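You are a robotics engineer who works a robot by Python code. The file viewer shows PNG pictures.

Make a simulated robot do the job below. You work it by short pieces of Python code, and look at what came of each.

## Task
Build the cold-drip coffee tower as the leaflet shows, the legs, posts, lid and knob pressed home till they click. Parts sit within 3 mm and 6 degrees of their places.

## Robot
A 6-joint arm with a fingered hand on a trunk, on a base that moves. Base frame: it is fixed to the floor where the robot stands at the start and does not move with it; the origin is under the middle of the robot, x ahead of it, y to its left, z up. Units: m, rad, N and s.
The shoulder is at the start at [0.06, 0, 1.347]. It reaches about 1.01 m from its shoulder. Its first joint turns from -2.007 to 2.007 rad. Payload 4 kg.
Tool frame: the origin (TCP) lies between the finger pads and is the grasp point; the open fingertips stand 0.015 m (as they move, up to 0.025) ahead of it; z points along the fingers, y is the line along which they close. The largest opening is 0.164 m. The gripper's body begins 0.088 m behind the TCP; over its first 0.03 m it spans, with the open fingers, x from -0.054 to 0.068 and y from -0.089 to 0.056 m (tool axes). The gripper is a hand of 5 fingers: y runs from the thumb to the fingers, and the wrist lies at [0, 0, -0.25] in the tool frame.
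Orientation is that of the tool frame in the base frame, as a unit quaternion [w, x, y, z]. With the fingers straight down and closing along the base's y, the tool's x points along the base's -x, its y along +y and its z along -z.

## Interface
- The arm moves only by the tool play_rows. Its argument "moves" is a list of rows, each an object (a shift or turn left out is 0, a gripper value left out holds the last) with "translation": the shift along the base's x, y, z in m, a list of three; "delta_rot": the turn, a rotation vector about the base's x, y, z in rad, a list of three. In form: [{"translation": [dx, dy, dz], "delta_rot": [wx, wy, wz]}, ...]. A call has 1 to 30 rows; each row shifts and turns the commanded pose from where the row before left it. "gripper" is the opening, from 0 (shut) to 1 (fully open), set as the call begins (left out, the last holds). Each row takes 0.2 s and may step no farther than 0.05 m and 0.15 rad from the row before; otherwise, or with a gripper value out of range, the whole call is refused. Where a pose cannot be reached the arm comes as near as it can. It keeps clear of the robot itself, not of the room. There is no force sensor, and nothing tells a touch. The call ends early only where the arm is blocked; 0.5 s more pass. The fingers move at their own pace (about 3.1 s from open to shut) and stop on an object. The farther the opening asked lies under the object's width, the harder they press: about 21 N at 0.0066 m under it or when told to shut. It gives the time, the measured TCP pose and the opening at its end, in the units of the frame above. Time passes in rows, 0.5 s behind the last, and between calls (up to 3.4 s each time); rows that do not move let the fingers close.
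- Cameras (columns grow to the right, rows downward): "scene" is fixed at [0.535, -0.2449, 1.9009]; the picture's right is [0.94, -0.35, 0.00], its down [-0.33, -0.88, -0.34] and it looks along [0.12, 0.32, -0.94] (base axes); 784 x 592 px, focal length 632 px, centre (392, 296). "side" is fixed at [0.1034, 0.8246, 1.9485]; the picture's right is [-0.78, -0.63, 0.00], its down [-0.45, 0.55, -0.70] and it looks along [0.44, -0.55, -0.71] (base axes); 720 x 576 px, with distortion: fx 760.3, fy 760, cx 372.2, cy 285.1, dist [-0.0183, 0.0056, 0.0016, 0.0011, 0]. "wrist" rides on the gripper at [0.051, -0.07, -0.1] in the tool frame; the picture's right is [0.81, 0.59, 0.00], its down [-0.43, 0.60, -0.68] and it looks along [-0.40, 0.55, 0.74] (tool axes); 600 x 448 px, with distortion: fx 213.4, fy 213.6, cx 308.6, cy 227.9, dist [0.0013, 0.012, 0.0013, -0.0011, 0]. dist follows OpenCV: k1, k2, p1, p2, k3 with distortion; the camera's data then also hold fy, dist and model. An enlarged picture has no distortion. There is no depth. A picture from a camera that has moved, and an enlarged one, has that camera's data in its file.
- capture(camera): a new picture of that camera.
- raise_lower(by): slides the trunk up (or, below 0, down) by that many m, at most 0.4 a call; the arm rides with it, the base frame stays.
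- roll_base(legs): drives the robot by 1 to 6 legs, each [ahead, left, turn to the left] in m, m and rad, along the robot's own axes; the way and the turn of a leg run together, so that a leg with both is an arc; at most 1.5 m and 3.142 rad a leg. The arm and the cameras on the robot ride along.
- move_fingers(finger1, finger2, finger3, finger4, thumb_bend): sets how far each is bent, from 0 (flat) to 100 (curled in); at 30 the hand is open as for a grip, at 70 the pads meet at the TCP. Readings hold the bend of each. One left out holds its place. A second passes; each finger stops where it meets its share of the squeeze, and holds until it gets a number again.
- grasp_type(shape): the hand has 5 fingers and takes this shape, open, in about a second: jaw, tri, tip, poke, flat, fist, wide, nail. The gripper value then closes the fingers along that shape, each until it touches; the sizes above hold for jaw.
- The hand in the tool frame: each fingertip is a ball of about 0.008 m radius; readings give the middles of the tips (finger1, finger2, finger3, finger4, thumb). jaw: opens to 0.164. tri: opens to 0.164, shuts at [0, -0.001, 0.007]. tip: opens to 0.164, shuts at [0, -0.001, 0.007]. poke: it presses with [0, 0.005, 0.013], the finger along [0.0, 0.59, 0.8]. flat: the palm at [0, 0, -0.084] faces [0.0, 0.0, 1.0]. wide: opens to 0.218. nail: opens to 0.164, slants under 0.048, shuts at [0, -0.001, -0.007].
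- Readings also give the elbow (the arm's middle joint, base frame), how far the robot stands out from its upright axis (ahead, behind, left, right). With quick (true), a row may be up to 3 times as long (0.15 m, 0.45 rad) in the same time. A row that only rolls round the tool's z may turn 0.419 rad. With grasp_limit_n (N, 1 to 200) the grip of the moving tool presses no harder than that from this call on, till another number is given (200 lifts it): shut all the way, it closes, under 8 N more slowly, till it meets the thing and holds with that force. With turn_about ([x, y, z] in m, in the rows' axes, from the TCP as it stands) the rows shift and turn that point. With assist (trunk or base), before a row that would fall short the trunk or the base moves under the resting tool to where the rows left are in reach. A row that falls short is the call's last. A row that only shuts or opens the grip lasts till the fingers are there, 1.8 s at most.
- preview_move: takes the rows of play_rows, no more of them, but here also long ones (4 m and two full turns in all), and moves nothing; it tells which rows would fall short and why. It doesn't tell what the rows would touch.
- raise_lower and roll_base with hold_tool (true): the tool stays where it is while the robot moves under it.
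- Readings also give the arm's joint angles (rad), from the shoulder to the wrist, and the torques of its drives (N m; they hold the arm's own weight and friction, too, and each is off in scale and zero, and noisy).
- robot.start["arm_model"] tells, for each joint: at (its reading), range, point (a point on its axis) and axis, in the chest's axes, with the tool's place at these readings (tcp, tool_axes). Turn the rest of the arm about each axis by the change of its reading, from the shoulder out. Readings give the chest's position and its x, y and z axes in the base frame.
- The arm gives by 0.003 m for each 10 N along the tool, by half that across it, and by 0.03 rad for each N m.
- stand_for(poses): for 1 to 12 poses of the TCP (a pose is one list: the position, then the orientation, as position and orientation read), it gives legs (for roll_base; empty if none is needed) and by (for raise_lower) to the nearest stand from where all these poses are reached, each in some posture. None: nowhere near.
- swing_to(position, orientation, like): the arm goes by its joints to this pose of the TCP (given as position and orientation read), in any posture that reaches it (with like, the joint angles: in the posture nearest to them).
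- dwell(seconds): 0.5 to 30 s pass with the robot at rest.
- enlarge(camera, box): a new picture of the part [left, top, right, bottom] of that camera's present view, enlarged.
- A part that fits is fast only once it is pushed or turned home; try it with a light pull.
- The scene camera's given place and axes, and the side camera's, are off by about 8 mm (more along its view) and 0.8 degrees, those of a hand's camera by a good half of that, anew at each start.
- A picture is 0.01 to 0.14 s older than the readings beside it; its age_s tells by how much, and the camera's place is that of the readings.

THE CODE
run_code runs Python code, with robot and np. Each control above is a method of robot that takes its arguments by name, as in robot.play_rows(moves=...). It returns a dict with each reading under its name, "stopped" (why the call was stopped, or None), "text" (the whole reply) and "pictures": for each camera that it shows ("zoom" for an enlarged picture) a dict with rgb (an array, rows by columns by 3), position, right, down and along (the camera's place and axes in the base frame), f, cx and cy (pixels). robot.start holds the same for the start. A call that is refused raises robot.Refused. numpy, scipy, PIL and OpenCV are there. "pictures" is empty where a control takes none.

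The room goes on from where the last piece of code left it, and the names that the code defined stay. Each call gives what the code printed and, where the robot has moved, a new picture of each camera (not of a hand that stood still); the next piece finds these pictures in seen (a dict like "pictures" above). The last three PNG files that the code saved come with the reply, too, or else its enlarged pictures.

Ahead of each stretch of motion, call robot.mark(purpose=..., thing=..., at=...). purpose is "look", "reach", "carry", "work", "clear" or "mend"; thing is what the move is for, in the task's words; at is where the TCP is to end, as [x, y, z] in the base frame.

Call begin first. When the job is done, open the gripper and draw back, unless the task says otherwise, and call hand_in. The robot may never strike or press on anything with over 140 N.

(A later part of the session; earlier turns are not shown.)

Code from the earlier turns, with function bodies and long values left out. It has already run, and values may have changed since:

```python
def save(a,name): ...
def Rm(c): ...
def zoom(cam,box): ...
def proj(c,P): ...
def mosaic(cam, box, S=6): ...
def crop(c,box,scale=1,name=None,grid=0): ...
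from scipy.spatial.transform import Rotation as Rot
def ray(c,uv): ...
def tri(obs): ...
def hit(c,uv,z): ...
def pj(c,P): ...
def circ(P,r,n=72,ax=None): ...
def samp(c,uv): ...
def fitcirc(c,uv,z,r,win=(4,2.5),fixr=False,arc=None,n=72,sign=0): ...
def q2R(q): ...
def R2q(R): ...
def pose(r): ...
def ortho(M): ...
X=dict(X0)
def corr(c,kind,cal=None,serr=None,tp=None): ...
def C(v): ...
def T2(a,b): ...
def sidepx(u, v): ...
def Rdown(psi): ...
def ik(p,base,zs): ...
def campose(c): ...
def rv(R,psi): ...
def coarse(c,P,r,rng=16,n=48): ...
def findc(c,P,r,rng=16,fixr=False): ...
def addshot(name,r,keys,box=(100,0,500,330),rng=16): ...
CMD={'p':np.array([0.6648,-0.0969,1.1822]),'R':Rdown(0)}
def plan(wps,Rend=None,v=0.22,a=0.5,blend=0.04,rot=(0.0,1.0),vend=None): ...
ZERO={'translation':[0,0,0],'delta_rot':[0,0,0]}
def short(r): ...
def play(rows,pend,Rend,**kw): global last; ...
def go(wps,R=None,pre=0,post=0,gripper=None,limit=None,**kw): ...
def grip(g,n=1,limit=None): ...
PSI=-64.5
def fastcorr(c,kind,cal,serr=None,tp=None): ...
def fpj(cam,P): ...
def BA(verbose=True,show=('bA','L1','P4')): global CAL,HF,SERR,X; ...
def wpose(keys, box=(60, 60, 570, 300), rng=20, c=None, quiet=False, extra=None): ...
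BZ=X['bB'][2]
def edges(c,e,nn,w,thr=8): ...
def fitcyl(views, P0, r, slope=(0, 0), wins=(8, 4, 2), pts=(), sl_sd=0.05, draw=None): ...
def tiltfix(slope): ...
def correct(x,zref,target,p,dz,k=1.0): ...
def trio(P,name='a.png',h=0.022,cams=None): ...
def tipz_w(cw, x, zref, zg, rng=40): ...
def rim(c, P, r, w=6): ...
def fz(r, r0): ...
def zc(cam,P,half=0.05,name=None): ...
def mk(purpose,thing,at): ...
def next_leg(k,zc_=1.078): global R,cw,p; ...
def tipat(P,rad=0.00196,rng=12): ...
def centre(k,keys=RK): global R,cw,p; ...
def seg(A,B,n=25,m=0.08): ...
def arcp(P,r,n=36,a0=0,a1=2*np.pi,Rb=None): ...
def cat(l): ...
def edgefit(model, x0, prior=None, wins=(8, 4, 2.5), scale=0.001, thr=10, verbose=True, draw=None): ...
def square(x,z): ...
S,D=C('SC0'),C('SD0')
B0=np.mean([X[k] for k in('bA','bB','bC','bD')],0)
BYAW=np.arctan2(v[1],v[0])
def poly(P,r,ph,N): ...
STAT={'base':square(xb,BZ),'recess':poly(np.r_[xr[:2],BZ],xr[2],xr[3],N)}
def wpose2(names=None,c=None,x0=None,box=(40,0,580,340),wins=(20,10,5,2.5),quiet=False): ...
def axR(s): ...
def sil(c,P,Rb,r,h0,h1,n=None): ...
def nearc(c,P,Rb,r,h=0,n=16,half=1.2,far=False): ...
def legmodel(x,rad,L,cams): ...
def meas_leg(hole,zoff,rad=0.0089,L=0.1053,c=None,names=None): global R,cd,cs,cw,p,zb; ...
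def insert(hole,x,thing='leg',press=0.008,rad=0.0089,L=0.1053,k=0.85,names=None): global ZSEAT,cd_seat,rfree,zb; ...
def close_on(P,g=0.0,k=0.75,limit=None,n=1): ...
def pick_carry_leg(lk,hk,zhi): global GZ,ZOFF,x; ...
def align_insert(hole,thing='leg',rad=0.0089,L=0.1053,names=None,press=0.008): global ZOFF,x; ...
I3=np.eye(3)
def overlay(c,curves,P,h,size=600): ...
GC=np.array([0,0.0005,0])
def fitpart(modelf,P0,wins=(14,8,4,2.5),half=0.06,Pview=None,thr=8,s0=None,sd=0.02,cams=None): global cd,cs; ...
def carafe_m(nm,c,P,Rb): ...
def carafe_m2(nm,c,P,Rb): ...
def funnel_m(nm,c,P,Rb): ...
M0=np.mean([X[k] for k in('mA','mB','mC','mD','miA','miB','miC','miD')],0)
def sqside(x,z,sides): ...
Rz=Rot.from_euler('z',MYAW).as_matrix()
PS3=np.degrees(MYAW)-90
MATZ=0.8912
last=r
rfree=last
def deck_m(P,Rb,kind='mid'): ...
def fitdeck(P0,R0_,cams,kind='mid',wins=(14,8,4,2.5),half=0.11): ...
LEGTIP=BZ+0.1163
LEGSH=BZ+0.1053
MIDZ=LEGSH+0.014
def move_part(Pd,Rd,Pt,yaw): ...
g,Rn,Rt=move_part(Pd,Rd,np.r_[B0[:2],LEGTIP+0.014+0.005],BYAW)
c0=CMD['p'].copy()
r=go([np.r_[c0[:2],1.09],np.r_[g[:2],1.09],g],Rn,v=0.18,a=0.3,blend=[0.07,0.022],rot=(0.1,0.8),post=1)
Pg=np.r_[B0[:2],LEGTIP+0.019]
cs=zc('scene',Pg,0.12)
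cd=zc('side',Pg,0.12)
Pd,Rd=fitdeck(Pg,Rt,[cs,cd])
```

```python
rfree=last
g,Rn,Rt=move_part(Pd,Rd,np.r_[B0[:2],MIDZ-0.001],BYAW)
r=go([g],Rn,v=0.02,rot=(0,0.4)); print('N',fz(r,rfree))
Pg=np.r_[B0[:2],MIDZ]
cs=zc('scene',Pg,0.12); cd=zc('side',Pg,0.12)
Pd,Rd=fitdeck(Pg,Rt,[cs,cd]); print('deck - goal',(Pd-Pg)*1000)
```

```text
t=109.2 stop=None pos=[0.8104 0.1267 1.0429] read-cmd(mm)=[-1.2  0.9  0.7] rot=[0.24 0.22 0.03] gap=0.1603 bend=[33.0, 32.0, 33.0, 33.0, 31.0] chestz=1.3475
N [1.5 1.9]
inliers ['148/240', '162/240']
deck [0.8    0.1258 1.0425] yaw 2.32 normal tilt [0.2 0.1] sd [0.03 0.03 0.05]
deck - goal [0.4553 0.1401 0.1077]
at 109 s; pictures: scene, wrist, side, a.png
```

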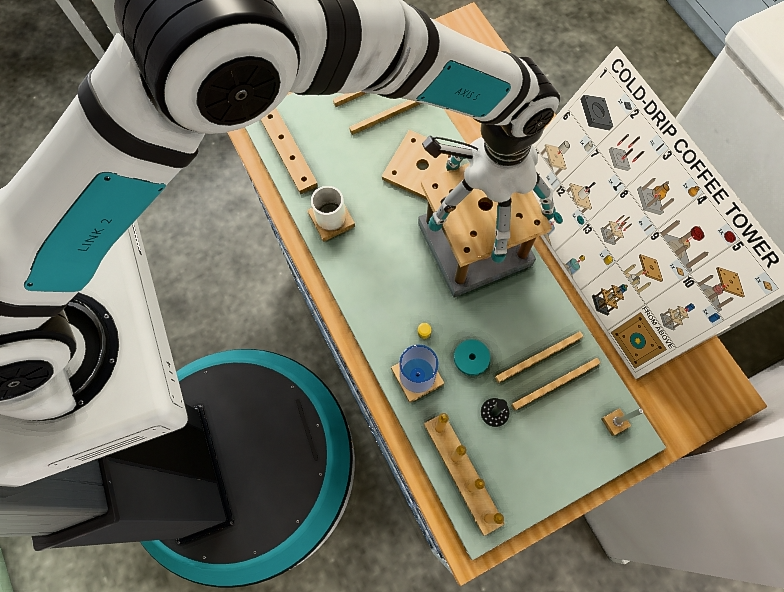

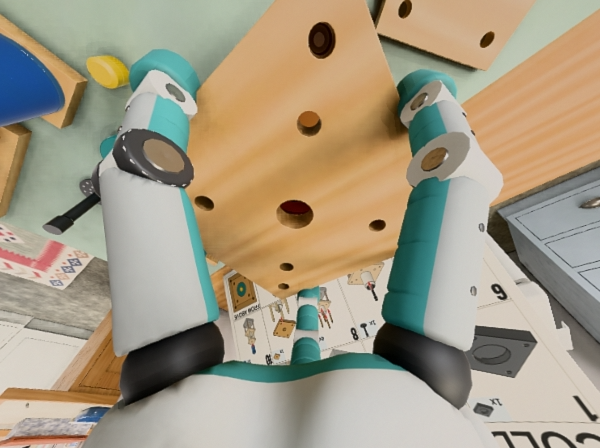

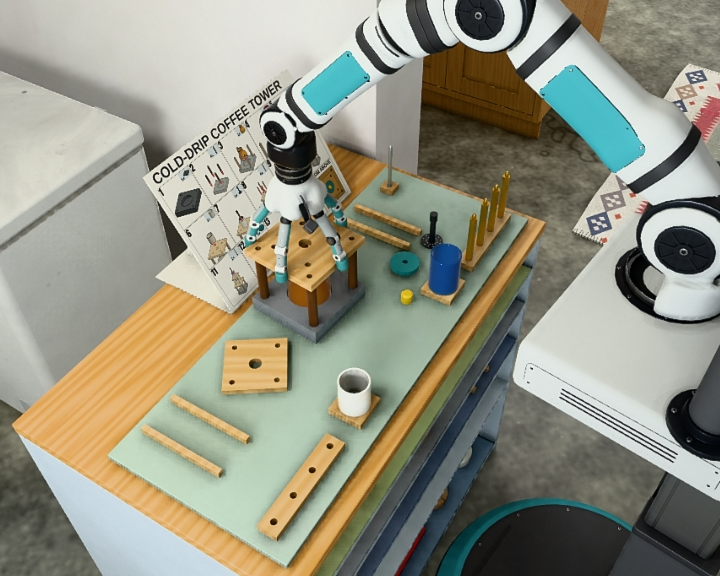

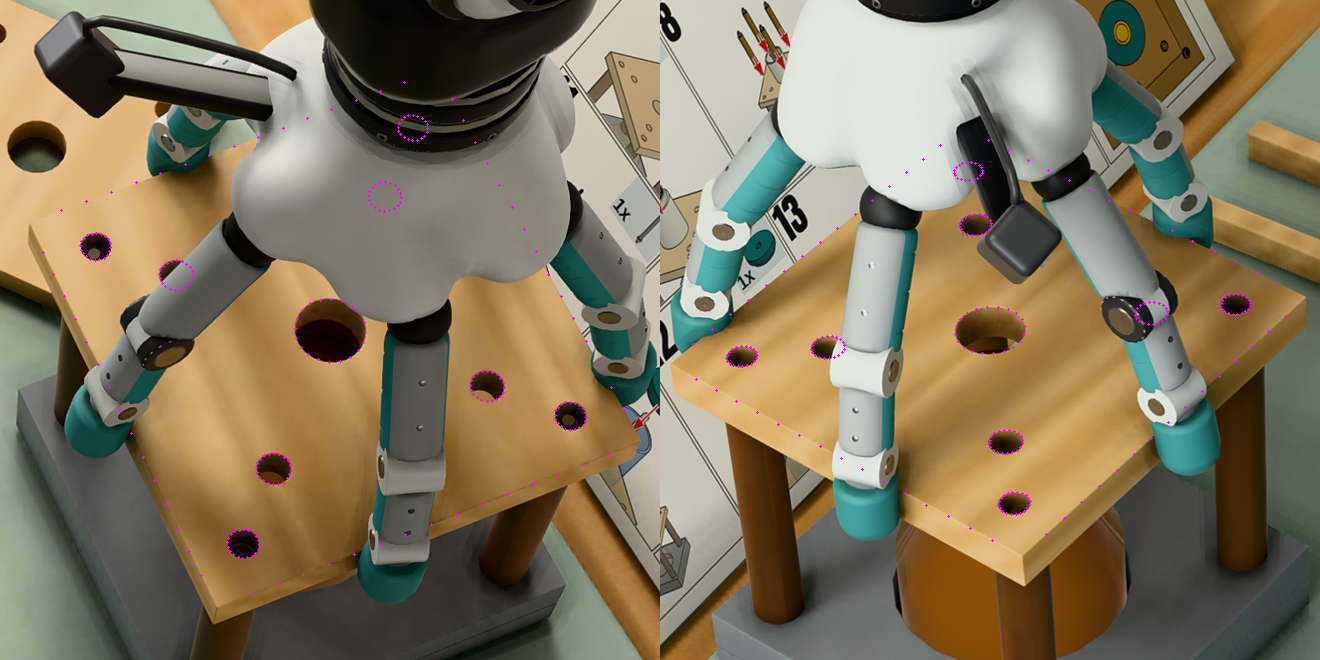

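```python
mk('clear','middle deck',CMD['p']+[0,0,0.04])
r=go([CMD['p']+[0,0,0.04]],v=0.12,a=0.35,pre=1,gripper=0.87)
CUP=X['cuprim']
tgt=np.r_[CUP[:2],0.957]; g=tgt-np.array([-0.0017,-0.0008,0.0008]); c0=CMD['p'].copy()
mk('reach','cup',tgt)
r=go([np.r_[g[:2],1.085],g+[0,0,0.035]],Rdown(PSI),v=0.17,a=0.35,blend=[0.05],rot=(0.05,0.7),gripper=0.345,post=1); print(r['fingertips'])
cs=zc('scene',Pg,0.12); cd=zc('side',Pg,0.12)
MD,MR=fitdeck(Pg,Rt,[cs,cd]); print('deck - goal',(MD-Pg)*1000)
for k in('mA','mB','mC','mD','miA','miB','miC','miD','m0','LA','LB','LC','LD','LAs','LBs','LCs','LDs'): STAT.pop(k)
STAT['middeck']=deck_m(MD,MR)
p,R,cw=wpose2()
def cup_m(nm,c,P,Rb): return [arcp(P,0.027,60,Rb=Rb),arcp(P,0.024,60,Rb=Rb),sil(c,P,Rb,0.027,-0.058,-0.03),nearc(c,P,Rb,0.027,-0.060,n=24)]
xp=fitpart(cup_m,CUP,half=0.07,wins=(8,4,2.5),Pview=CUP-[0,0,0.02]); print('cup - tcp',(xp[:3]-p)*1000)
```

```text
t=112.0 stop=None pos=[0.8101 0.1253 1.0812] read-cmd(mm)=[-1.5 -0.5 -1. ] rot=[ 0.16  0.3  -0.06] gap=0.1888 bend=[20.0, 20.0, 20.0, 20.0, 4.0] chestz=1.3475
t=115.0 stop=None pos=[0.5809 0.2579 0.9931] read-cmd(mm)=[-1.8 -2.2  1.9] rot=[ 0.16  0.04 -0.18] gap=0.0745 bend=[52.0, 52.0, 52.0, 52.0, 52.0] chestz=1.3464
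[[0.042, -0.0142, 0.0077], [0.0253, 0.0357, 0.0067], [-0.0259, 0.0367, 0.0056], [-0.0435, -0.0134, 0.0074], [-0.0006, -0.0455, 0.0069]]
inliers ['233/240', '171/240']
deck [0.7999 0.1257 1.0423] yaw 2.31 normal tilt [0.06 0.01] sd [0.03 0.03 0.05]
deck - goal [ 0.3441  0.0448 -0.1711]
wpose [0.58   0.2591 0.9944] true-cmd [-2.68 -0.94  3.17] rot [ 0.22  0.06 -0.23] sd [0.09 0.05 0.11] ['236/928'] dev [-0.3  0.5  0.2]
inliers ['121/190', '81/190', '125/190']
part [0.5811 0.2593 0.9653] tilt [ 0.09 -0.  ] sd [0.04 0.03 0.06] [0.06 0.05]
cup - tcp [  1.0697   0.1362 -29.096 ]
at 115 s; pictures: scene, wrist, side, a.png
```

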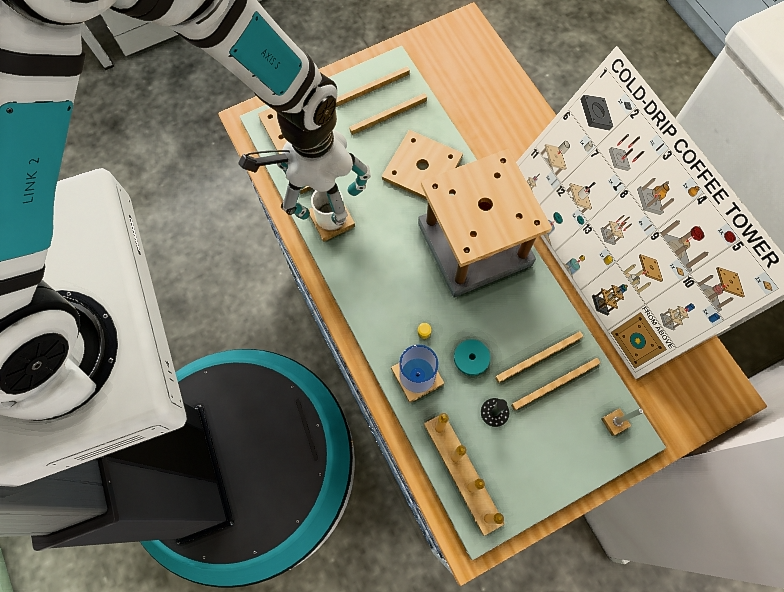

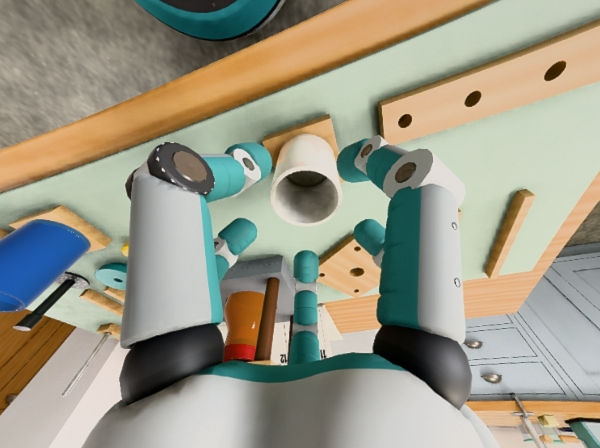

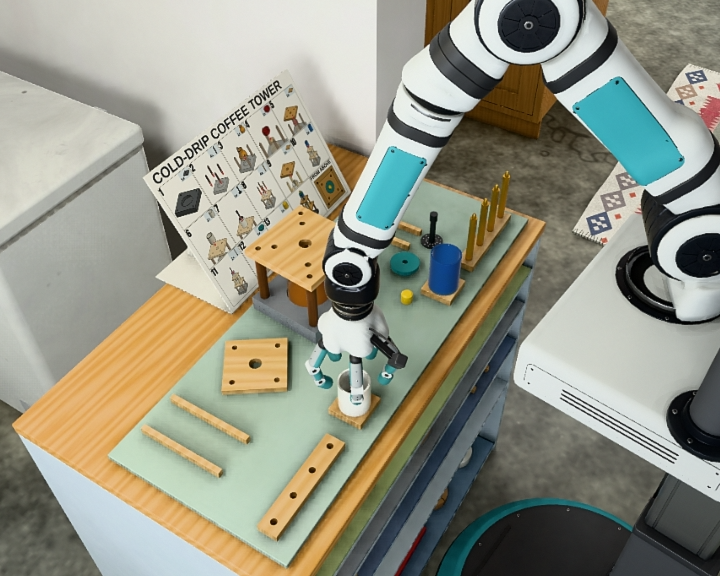

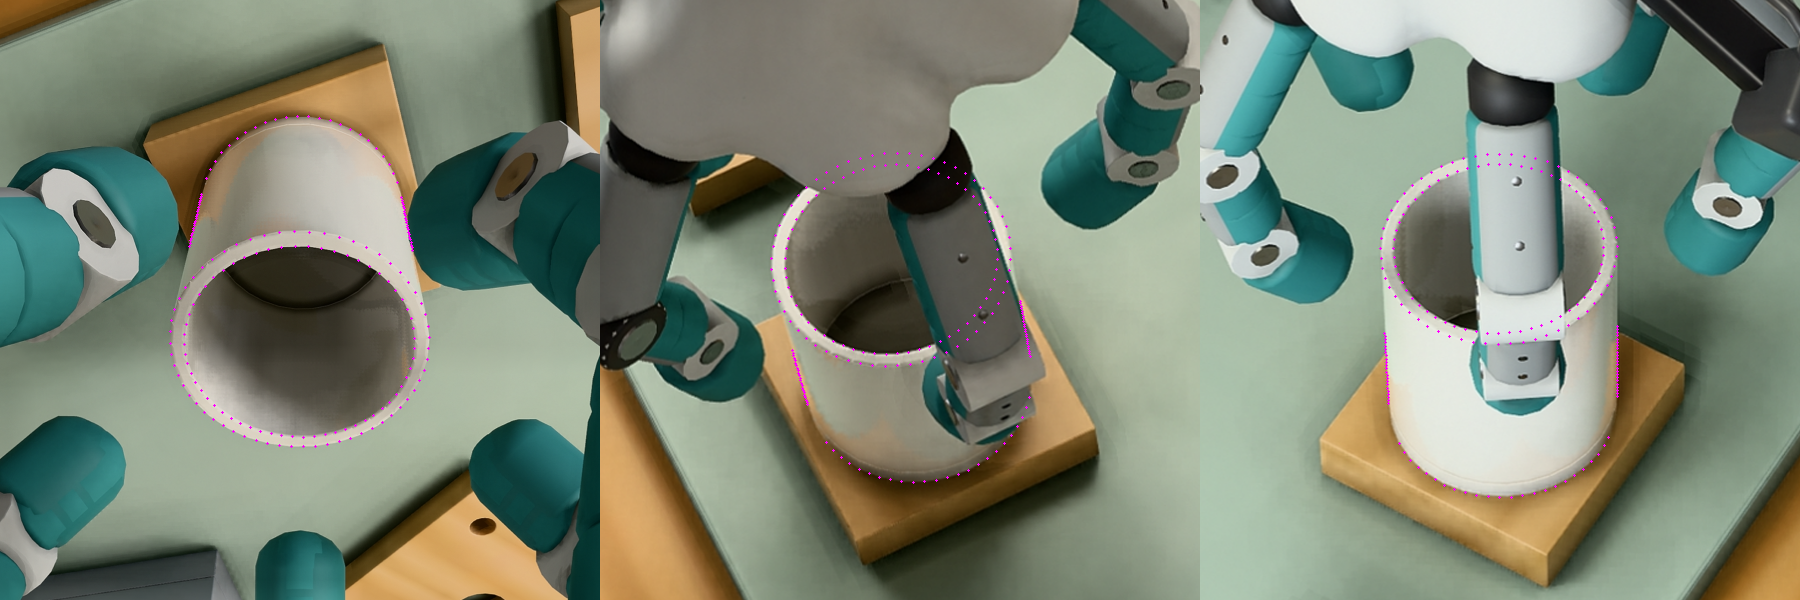

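```python
d=(xp[:3]-(p+R@GC))[:2]*0.7
r=go([CMD['p']+np.r_[d,0.957-p[2]+0.001]],v=0.08,a=0.25)
GZ=0.957
r=grip(0.0,limit=15); print(r['fingertips']); assert 0.04<r['finger_gap']<0.06
ZOFF=GZ-0.9653
tgt=np.r_[MD[:2],MD[2]+0.060+ZOFF+0.018]-Rdown(PSI)@GC; g=tgt-np.array([-0.0020,-0.0006,0.0007]); c0=CMD['p'].copy()
mk('carry','cup',tgt-[0,0,0.018])
r=go([np.r_[c0[:2],1.145],np.r_[g[:2],1.145],g],v=0.18,a=0.35,blend=[0.06,0.025],post=1)
STAT.pop('cuprim')
p,R,cw=wpose2()
xp=fitpart(cup_m,p+R@(GC+[0,0,ZOFF]),half=0.07,wins=(10,6,4,2.5),Pview=MD+[0,0,0.04]); print('cup bottom - hole',(xp[:3]-0.06*axR(xp[3:])[:,2]-MD)*1000)
```

```text
t=116.1 stop=None pos=[0.5824 0.2598 0.955 ] read-cmd(mm)=[-0.7 -0.2  0.2] rot=[ 0.16  0.04 -0.18] gap=0.0749 bend=[52.0, 52.0, 52.0, 52.0, 52.0] chestz=1.3464
t=117.6 stop=None pos=[0.5825 0.2599 0.9547] read-cmd(mm)=[-0.6 -0.1 -0.1] rot=[ 0.16  0.04 -0.18] gap=0.0504 bend=[59.0, 58.0, 58.0, 58.0, 58.0] chestz=1.3463
[[0.0308, -0.01, 0.0059], [0.019, 0.0267, 0.0057], [-0.0186, 0.027, 0.0063], [-0.0318, -0.01, 0.0065], [-0.0007, -0.032, 0.0051]]
t=121.5 stop=None pos=[0.7989 0.1247 1.1122] read-cmd(mm)=[-2.5 -1.4  0.9] rot=[ 0.16  0.04 -0.18] gap=0.05 bend=[59.0, 59.0, 58.0, 58.0, 58.0] chestz=1.346
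wpose [0.7998 0.1263 1.113 ] true-cmd [-1.59  0.13  1.72] rot [ 0.22 -0.03 -0.13] sd [0.03 0.05 0.05] ['336/880'] dev [1.3 1.  0.1]
inliers ['70/190', '68/190', '130/190']
part [0.8004 0.1253 1.124 ] tilt [-0.12 -0.69] sd [0.04 0.03 0.06] [0.05 0.06]
cup bottom - hole [ 0.6662  0.2528 21.7396]
at 122 s; pictures: scene, wrist, side, a.png
```

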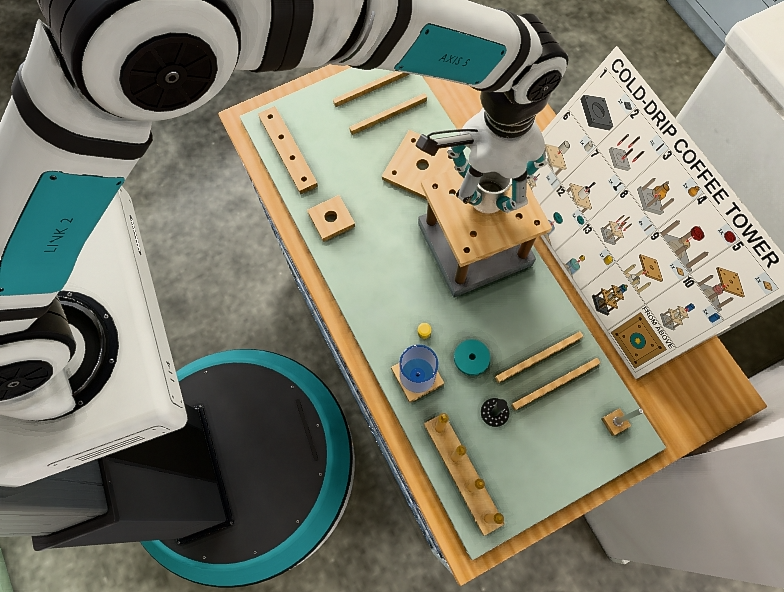

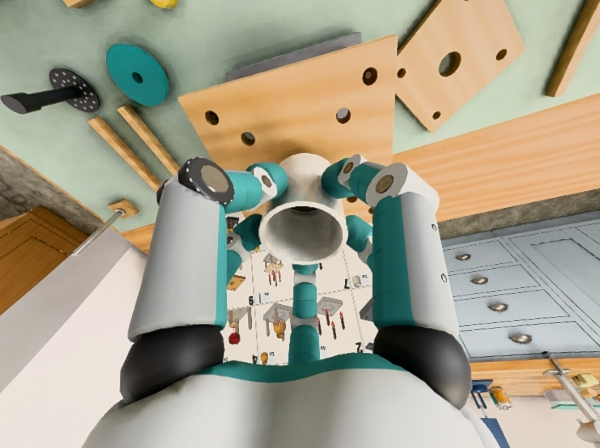

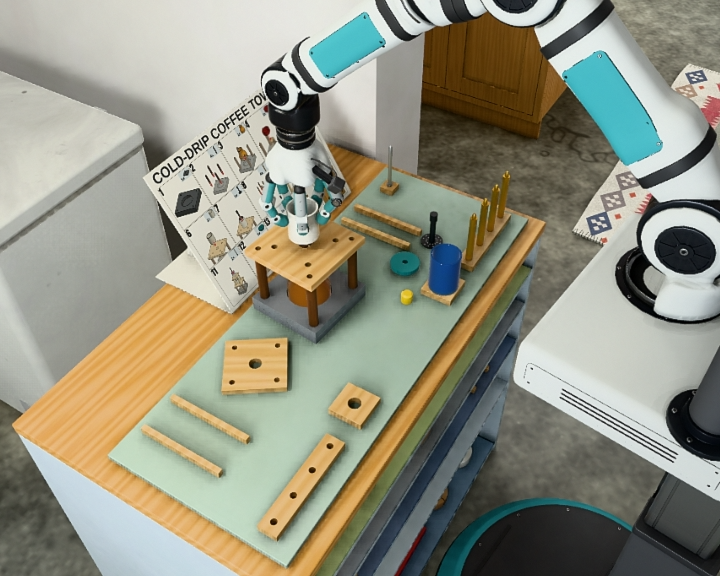

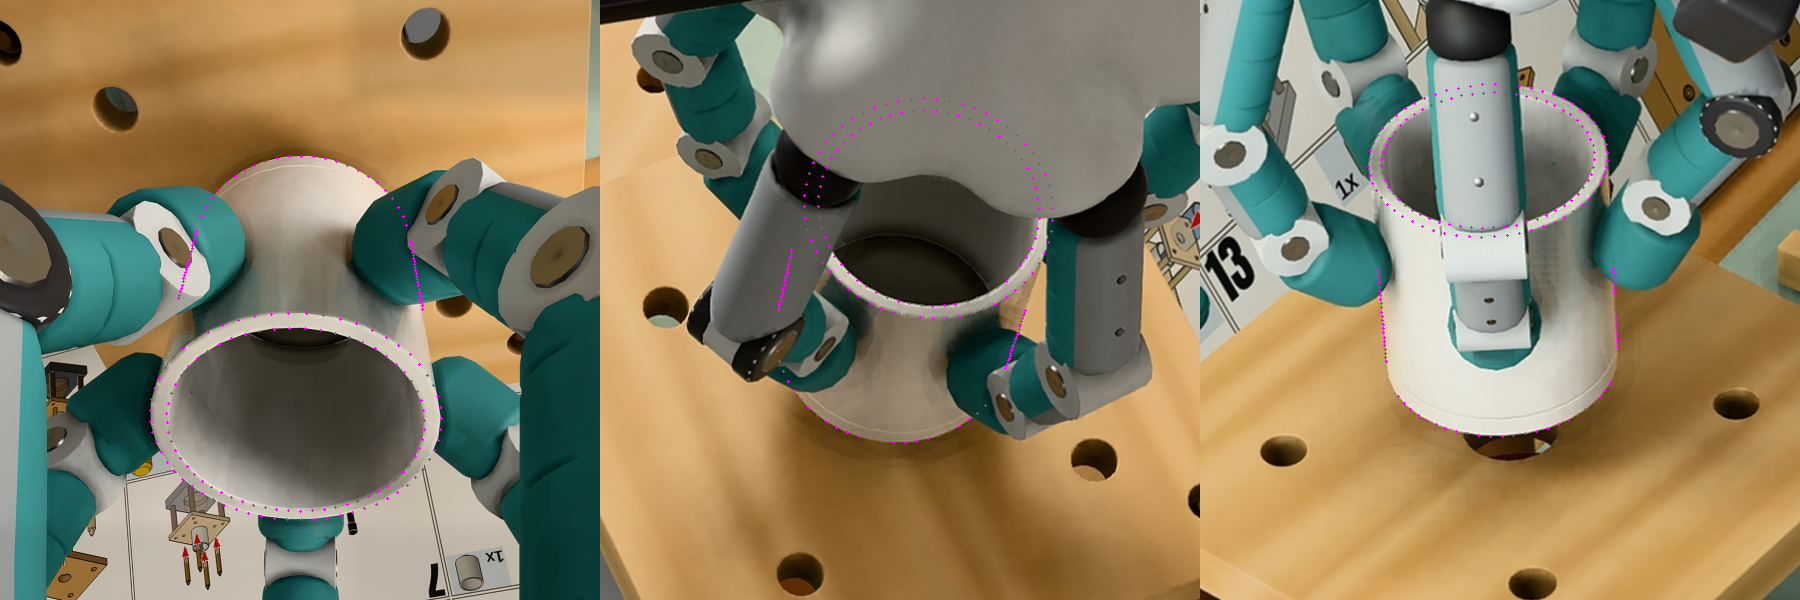

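```python
def lower_to(xp,hb,target,zbot,kt=0.9,kxy=0.8,v=0.025):
    # xp: fitted reference point and slope; hb: height of the part's seat face along its axis; brings that face to height zbot
    Bp=xp[:3]+hb*axR(xp[3:])[:,2]; dR=tiltfix(xp[3:5]*kt); Bn=p+dR@(Bp-p)
    want=np.r_[Bp[:2]+(target[:2]-Bp[:2])*kxy,zbot]; d=want-Bn; c0=CMD['p'].copy()
    first=min(0.002,abs(d[2])/2)
    return go([c0+np.r_[d[:2],-first],c0+d],dR@CMD['R'],v=v,blend=0.001,rot=(0,0.4),post=1)
ZOFF=p[2]-xp[2]
r=lower_to(xp,-0.06,MD,MD[2]+0.014)
p,R,cw=wpose2()
xp=fitpart(cup_m,p+R@(GC+[0,0,ZOFF]),half=0.07,wins=(10,6,4,2.5),Pview=MD+[0,0,0.04]); e=xp[:3]-0.06*axR(xp[3:])[:,2]-MD; print('cup bottom - hole',e*1000)
if np.linalg.norm(e[:2])<0.0015:
    rfree=last
    r=lower_to(xp,-0.06,MD,MD[2]+0.003,kt=0,v=0.015); print('N',fz(r,rfree))
    p,R,cw=wpose2()
    xp=fitpart(cup_m,p+R@(GC+[0,0,ZOFF]),half=0.07,wins=(10,6,4,2.5),Pview=MD+[0,0,0.04]); e=xp[:3]-0.06*axR(xp[3:])[:,2]-MD; print('cup bottom - hole',e*1000)
```

```text
t=122.2 stop=None pos=[0.7984 0.1237 1.105 ] read-cmd(mm)=[-2.6 -2.8  1.5] rot=[ 0.29  0.24 -0.18] gap=0.05 bend=[59.0, 59.0, 58.0, 58.0, 58.0] chestz=1.346
wpose [0.7996 0.1256 1.105 ] true-cmd [-1.41 -0.9   1.51] rot [ 0.3   0.13 -0.13] sd [0.03 0.04 0.05] ['328/880'] dev [ 0.8  1.6 -0.9]
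inliers ['53/190', '47/190', '73/190']
part [0.8    0.1249 1.1165] tilt [ 0.02 -0.37] sd [0.05 0.04 0.07] [0.07 0.09]
cup bottom - hole [ 0.075  -0.4619 14.2316]
t=123.6 stop=None pos=[0.7988 0.1251 1.0915] read-cmd(mm)=[-2.1 -1.7 -0.8] rot=[ 0.39  0.18 -0.18] gap=0.05 bend=[59.0, 59.0, 58.0, 58.0, 58.0] chestz=1.346
N [1.9 1.1]
wpose [0.7994 0.1263 1.0924] true-cmd [-1.49 -0.52  0.08] rot [ 0.33  0.1  -0.13] sd [0.03 0.04 0.05] ['304/880'] dev [0.3 0.7 0.6]
inliers ['102/190', '52/190', '71/190']
part [0.8002 0.1253 1.1031] tilt [ 0.23 -0.05] sd [0.04 0.02 0.06] [0.05 0.06]
cup bottom - hole [ 0.0911 -0.3721  0.8693]
at 124 s; pictures: scene, wrist, side, a.png
```

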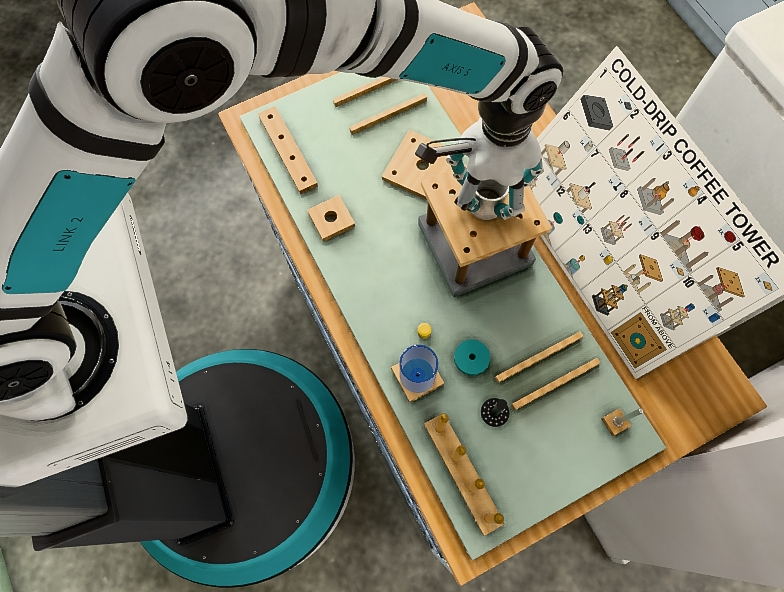

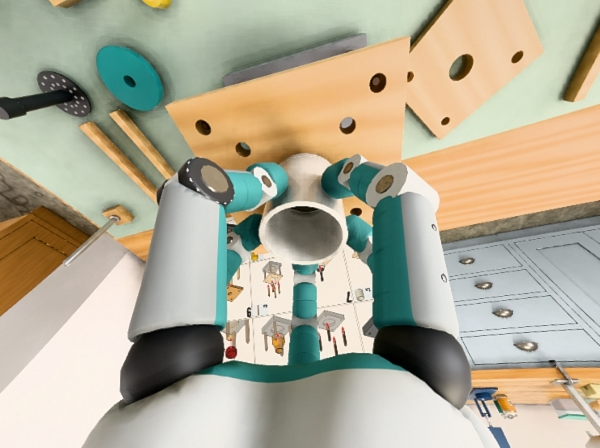

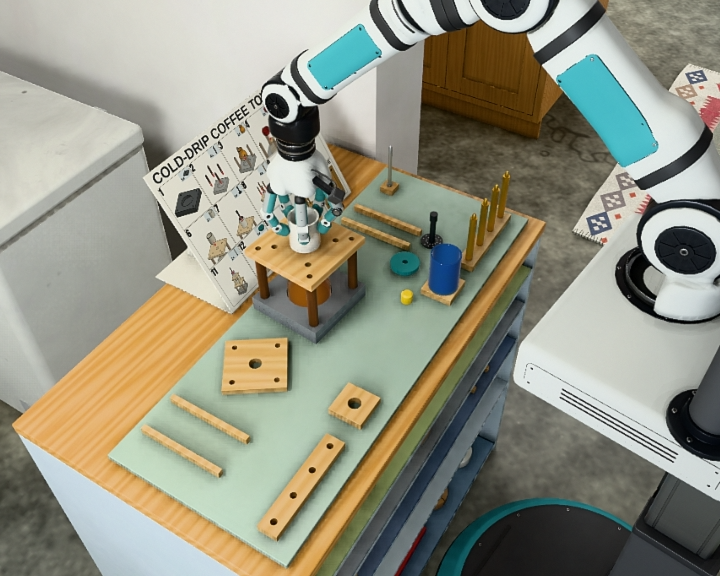

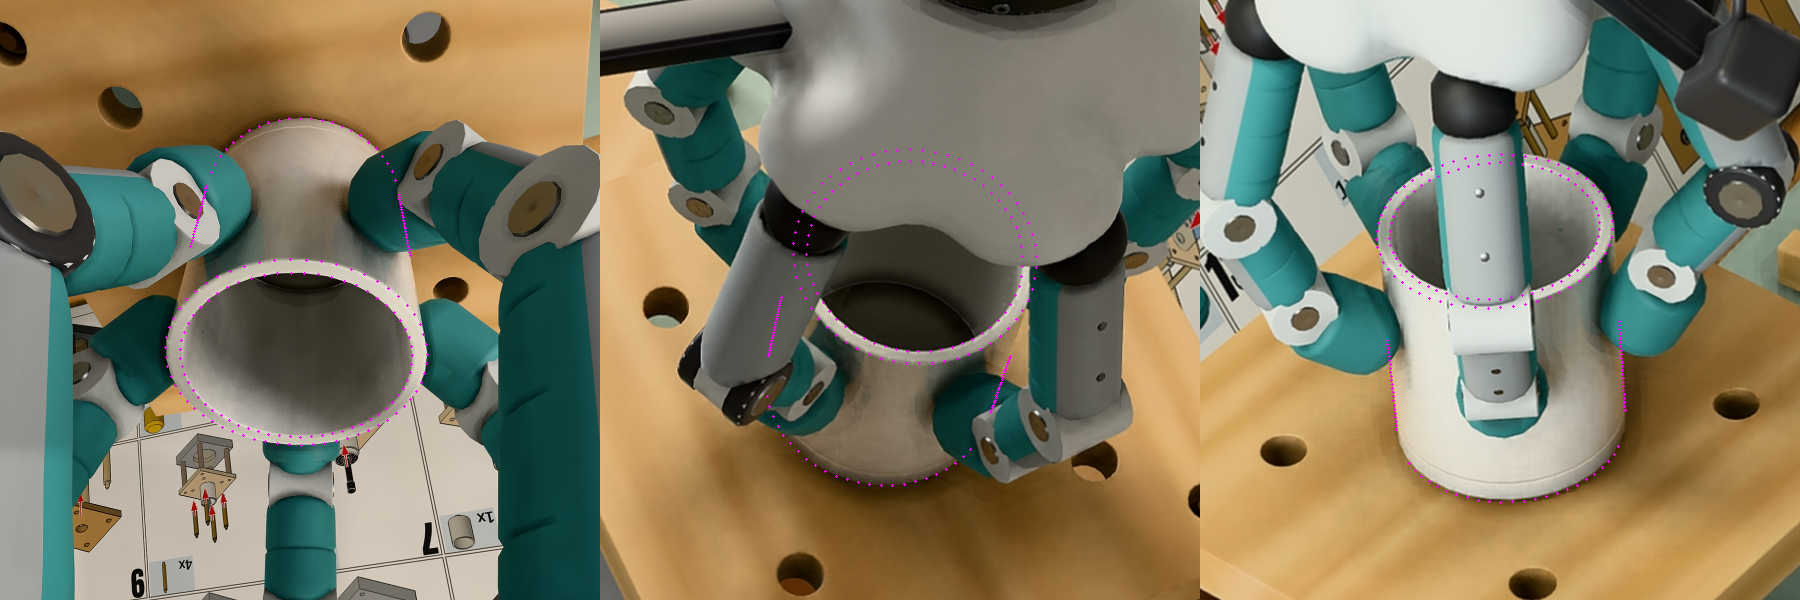

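```python
def colorprof(c,P,r,zs):
    v=c['position']-P;a=np.arctan2(v[1],v[0])+np.pi;return [samp(c,pj(c,[P[0]+r*np.cos(a),P[1]+r*np.sin(a),z]))[0].round().tolist() for z in zs]
zs=np.arange(0.945,0.915,-0.002); print(dict(zip(zs.round(3),[int(np.mean(q)) for q in colorprof(S,CUP,0.024,zs)])))
FT=X['filt']
xk=edgefit(lambda x:[(D,)+cat([nearc(D,FT-[0,0,x[0]],I3,0.0079,n=12,half=0.9)]),(D,)+cat([nearc(D,np.r_[FT[:2],x[1]],I3,x[2],n=20,far=True),nearc(D,np.r_[FT[:2],MATZ],I3,x[2],n=20)]),(S,)+nearc(S,np.r_[FT[:2],x[1]],I3,x[2],n=20,far=True),(S,)+nearc(S,np.r_[FT[:2],MATZ],I3,x[2],n=20)],[0.014,0.894,0.0225],wins=(6,3,2),thr=4);print('knob len, disc top, disc r',xk,FT)
mk('carry','cup',CMD['p']-[0,0,0.0013])
r=go([CMD['p']+[0,0.0002,-0.0014]],v=0.01); print('N',fz(r,rfree))
mk('clear','cup',CMD['p']+[0,0,0.045])
r=go([CMD['p']+[0,0,0.045]],v=0.12,a=0.35,pre=1,gripper=0.32)
tgt=np.r_[FT[:2],0.9672]; g=tgt-np.array([-0.0018,-0.0002,0.0008]); c0=CMD['p'].copy()
mk('reach','filter',tgt)
r=go([np.r_[g[:2],c0[2]],g+[0,0,0.028]],Rdown(PSI),v=0.2,a=0.35,blend=[0.08],rot=(0.05,0.7),gripper=0.165,post=1)
cs=zc('scene',MD+[0,0,0.03],0.1); cd=zc('side',MD+[0,0,0.03],0.1)
xcup=fitpart(cup_m,MD+[0,0,0.06],half=0.07,wins=(4,2.5),cams={'s':cs,'d':cd}); print('cup - goal',(xcup[:3]-MD-[0,0,0.06])*1000)
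STAT['cuprim']=cat([arcp(xcup[:3],0.027,48),arcp(xcup[:3],0.024,48)])
p,R,cw=wpose2()
def filt_m(nm,c,P,Rb): return [arcp(P,0.0079,30,Rb=Rb),nearc(c,P,Rb,xk[2],-0.076,n=30),nearc(c,P,Rb,xk[2],-0.076+0.003,n=30,far=True),sil(c,P,Rb,0.0059,-0.06,-0.02)]
xp=fitpart(filt_m,FT,half=0.06,wins=(8,4,2.5),Pview=FT-[0,0,0.03]); print('filter - tcp',(xp[:3]-p)*1000)
```

```text
{np.float64(0.945): 82, np.float64(0.943): 75, np.float64(0.941): 70, np.float64(0.939): 68, np.float64(0.937): 68, np.float64(0.935): 67, np.float64(0.933): 66, np.float64(0.931): 65, np.float64(0.929): 65, np.float64(0.927): 65, np.float64(0.925): 65, np.float64(0.923): 65, np.float64(0.921): 64, np.float64(0.919): 59, np.float64(0.917): 53}
inliers ['8/12', '23/40', '14/20', '12/20']
knob len, disc top, disc r [0.0159 0.8955 0.0226] [ 0.7173 -0.1547  0.9673]
t=124.1 stop=None pos=[0.7993 0.1249 1.0918] read-cmd(mm)=[-1.6 -2.1  0.9] rot=[ 0.39  0.18 -0.18] gap=0.05 bend=[59.0, 59.0, 58.0, 58.0, 58.0] chestz=1.346
N [-0.3  1.4]
t=126.6 stop=None pos=[0.8012 0.126  1.1367] read-cmd(mm)=[ 0.3 -1.   0.8] rot=[ 0.39  0.18 -0.18] gap=0.0697 bend=[53.0, 53.0, 53.0, 53.0, 53.0] chestz=1.346
t=130.2 stop=None pos=[ 0.7182 -0.158   0.9965] read-cmd(mm)=[-0.9 -3.5  2.1] rot=[-0.13  0.22 -0.18] gap=0.0374 bend=[61.0, 62.0, 62.0, 61.0, 61.0] chestz=1.3473
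inliers ['179/190', '142/190']
part [0.7995 0.125  1.1025] tilt [-0.04 -0.04] sd [0.05 0.04 0.07] [0.1  0.09]
cup - goal [-0.3535 -0.7815  0.2544]
wpose [ 0.717  -0.1568  0.9961] true-cmd [-2.14 -2.29  1.66] rot [-0.03  0.14 -0.1 ] sd [0.02 0.03 0.04] ['118/976'] dev [ 0.1  0.8 -0.8]
inliers ['108/156', '13/156', '90/156']
part [ 0.7169 -0.1546  0.9679] tilt [-0.52  0.15] sd [0.09 0.05 0.12] [0.07 0.06]
filter - tcp [ -0.0849   2.1815 -28.1107]
at 130 s; pictures: scene, wrist, side, a.png
```

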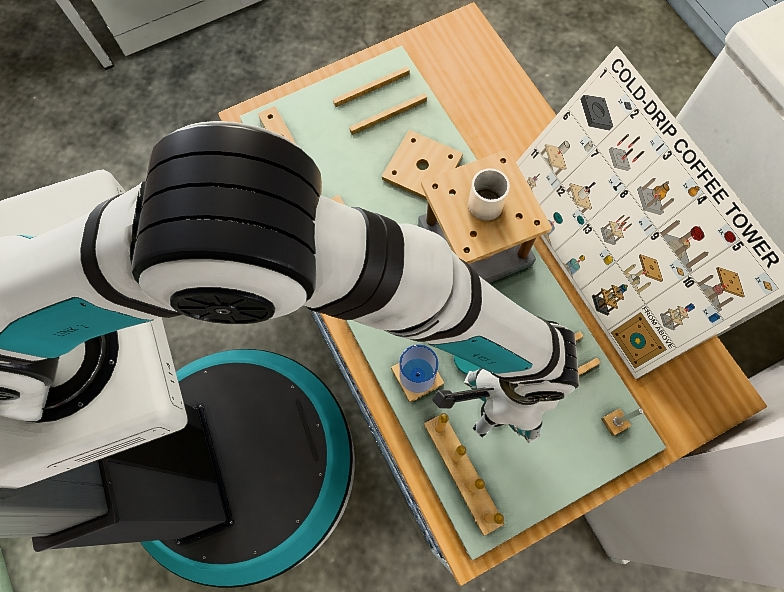

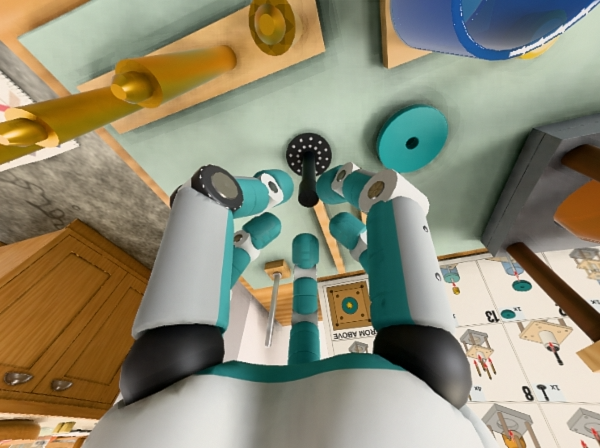

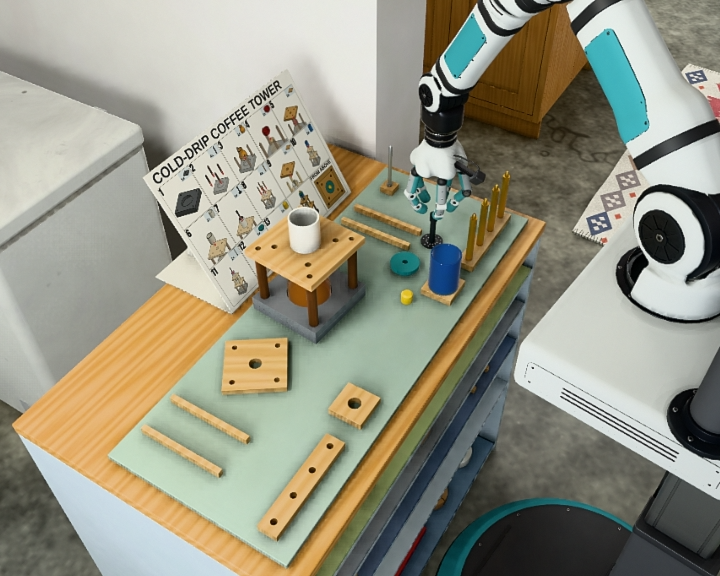

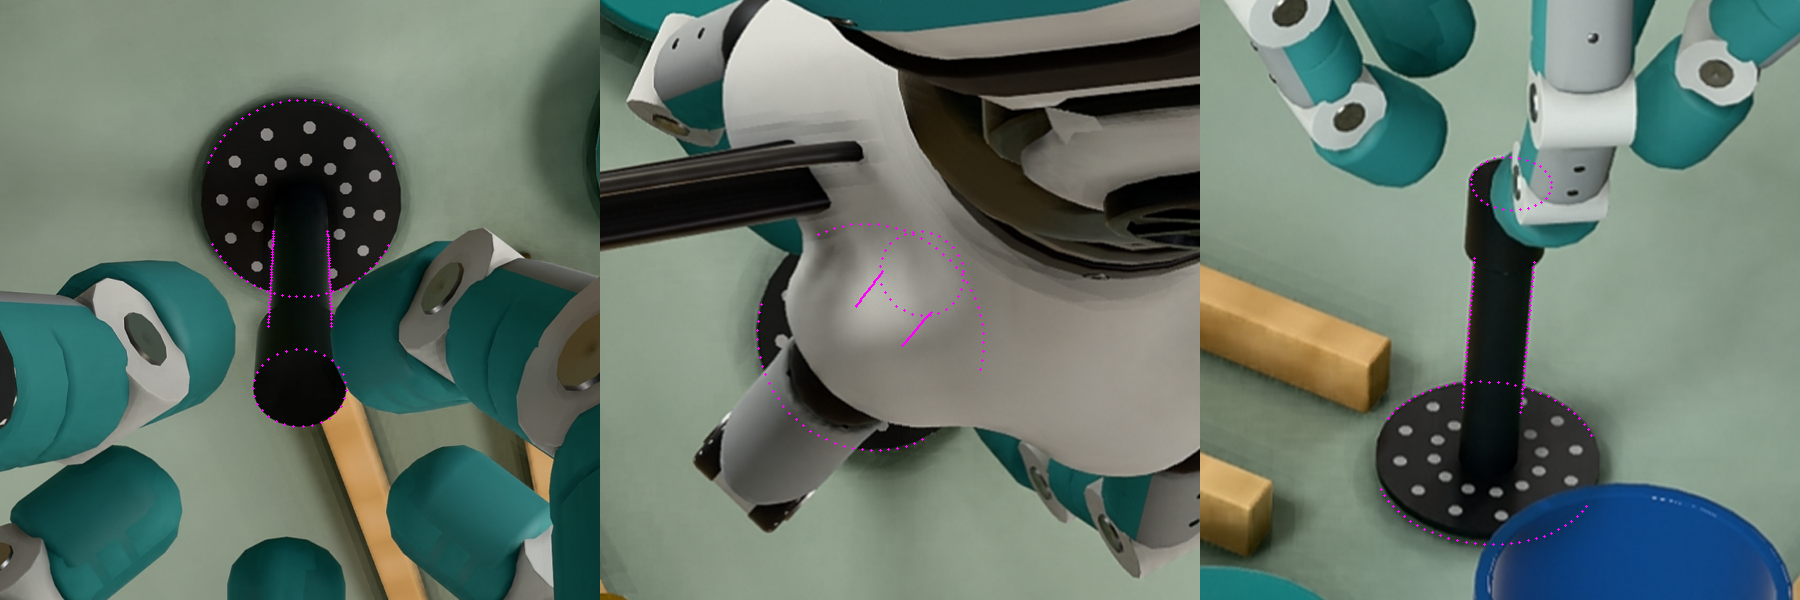

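```python
zs=np.arange(0.921,0.903,-0.001); print(dict(zip([float(z) for z in zs.round(3)],[int(np.mean(q)) for q in colorprof(S,CUP,0.024,zs)])))
d=(FT-(p+R@GC))[:2]*0.7
r=go([CMD['p']+np.r_[d,-0.01],CMD['p']+np.r_[d,0.9668-p[2]]],v=0.08,a=0.25,blend=0.005)
p,R,cw=wpose2(); print('filter - tcp',(FT-p)*1000)
GZ=p[2]
r=close_on(FT,n=4,limit=12); print(r['fingertips']); assert r['finger_gap']<0.018
ZOFF=GZ-0.9673; CUP2=xcup[:3].copy()
tgt=np.r_[CUP2[:2],CUP2[2]+0.076+ZOFF+0.005]-Rdown(PSI)@GC; g=tgt-np.array([-0.0017,-0.0006,0.001]); c0=CMD['p'].copy()
mk('carry','filter',tgt-[0,0,0.058])
r=go([np.r_[c0[:2],1.205],np.r_[g[:2],1.205],g],v=0.18,a=0.35,blend=[0.08,0.018],post=1)
STAT.pop('filt')
p,R,cw=wpose2([k for k in STAT if k!='cuprim'])
xp=fitpart(filt_m,p+R@(GC+[0,0,ZOFF]),half=0.06,wins=(10,6,4,2.5),Pview=CUP2+[0,0,0.03]); e=xp[:3]-0.076*axR(xp[3:])[:,2]-CUP2; print('disc - cup rim',e*1000)
```

```text
{0.921: 64, 0.92: 62, 0.919: 59, 0.918: 56, 0.917: 53, 0.916: 48, 0.915: 42, 0.914: 37, 0.913: 31, 0.912: 28, 0.911: 30, 0.91: 22, 0.909: 10, 0.908: 13, 0.907: 16, 0.906: 20, 0.905: 24, 0.904: 27, 0.903: 30}
t=131.5 stop=None pos=[ 0.7189 -0.1558  0.9651] read-cmd(mm)=[-0.1 -2.6 -0. ] rot=[-0.13  0.22 -0.18] gap=0.0374 bend=[61.0, 62.0, 62.0, 61.0, 61.0] chestz=1.3473
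wpose [ 0.7194 -0.1544  0.9661] true-cmd [ 0.31 -1.19  0.92] rot [-0.05  0.08 -0.11] sd [0.03 0.02 0.05] ['80/976'] dev [0.4 0.6 0.3]
filter - tcp [-2.035  -0.3268  1.1985]
t=133.0 stop=None pos=[ 0.7181 -0.1547  0.964 ] read-cmd(mm)=[ 0.9 -1.1 -1.1] rot=[-0.13  0.22 -0.18] gap=0.0115 bend=[67.0, 67.0, 67.0, 67.0, 67.0] chestz=1.3472
[[0.0129, -0.0042, 0.0074], [0.0089, 0.011, 0.0058], [-0.0079, 0.0106, 0.0063], [-0.0129, -0.004, 0.0065], [-0.0001, -0.0138, 0.0075]]
t=137.6 stop=None pos=[0.8003 0.1257 1.1799] read-cmd(mm)=[-0.5  0.4 -1.4] rot=[-0.13  0.22 -0.18] gap=0.0132 bend=[68.0, 68.0, 68.0, 68.0, 67.0] chestz=1.3468
wpose [0.8003 0.1263 1.1803] true-cmd [-0.5   0.92 -1.  ] rot [-0.09  0.13 -0.08] sd [0.06 0.05 0.06] ['429/856'] dev [-0.   0.3 -0.3]
inliers ['25/156', '64/156', '37/156']
part [0.8001 0.1257 1.1853] tilt [-0.81 -0.61] sd [0.08 0.08 0.11] [0.08 0.09]
disc - cup rim [1.6591 1.5322 6.8321]
at 138 s; pictures: scene, wrist, side, a.png
```

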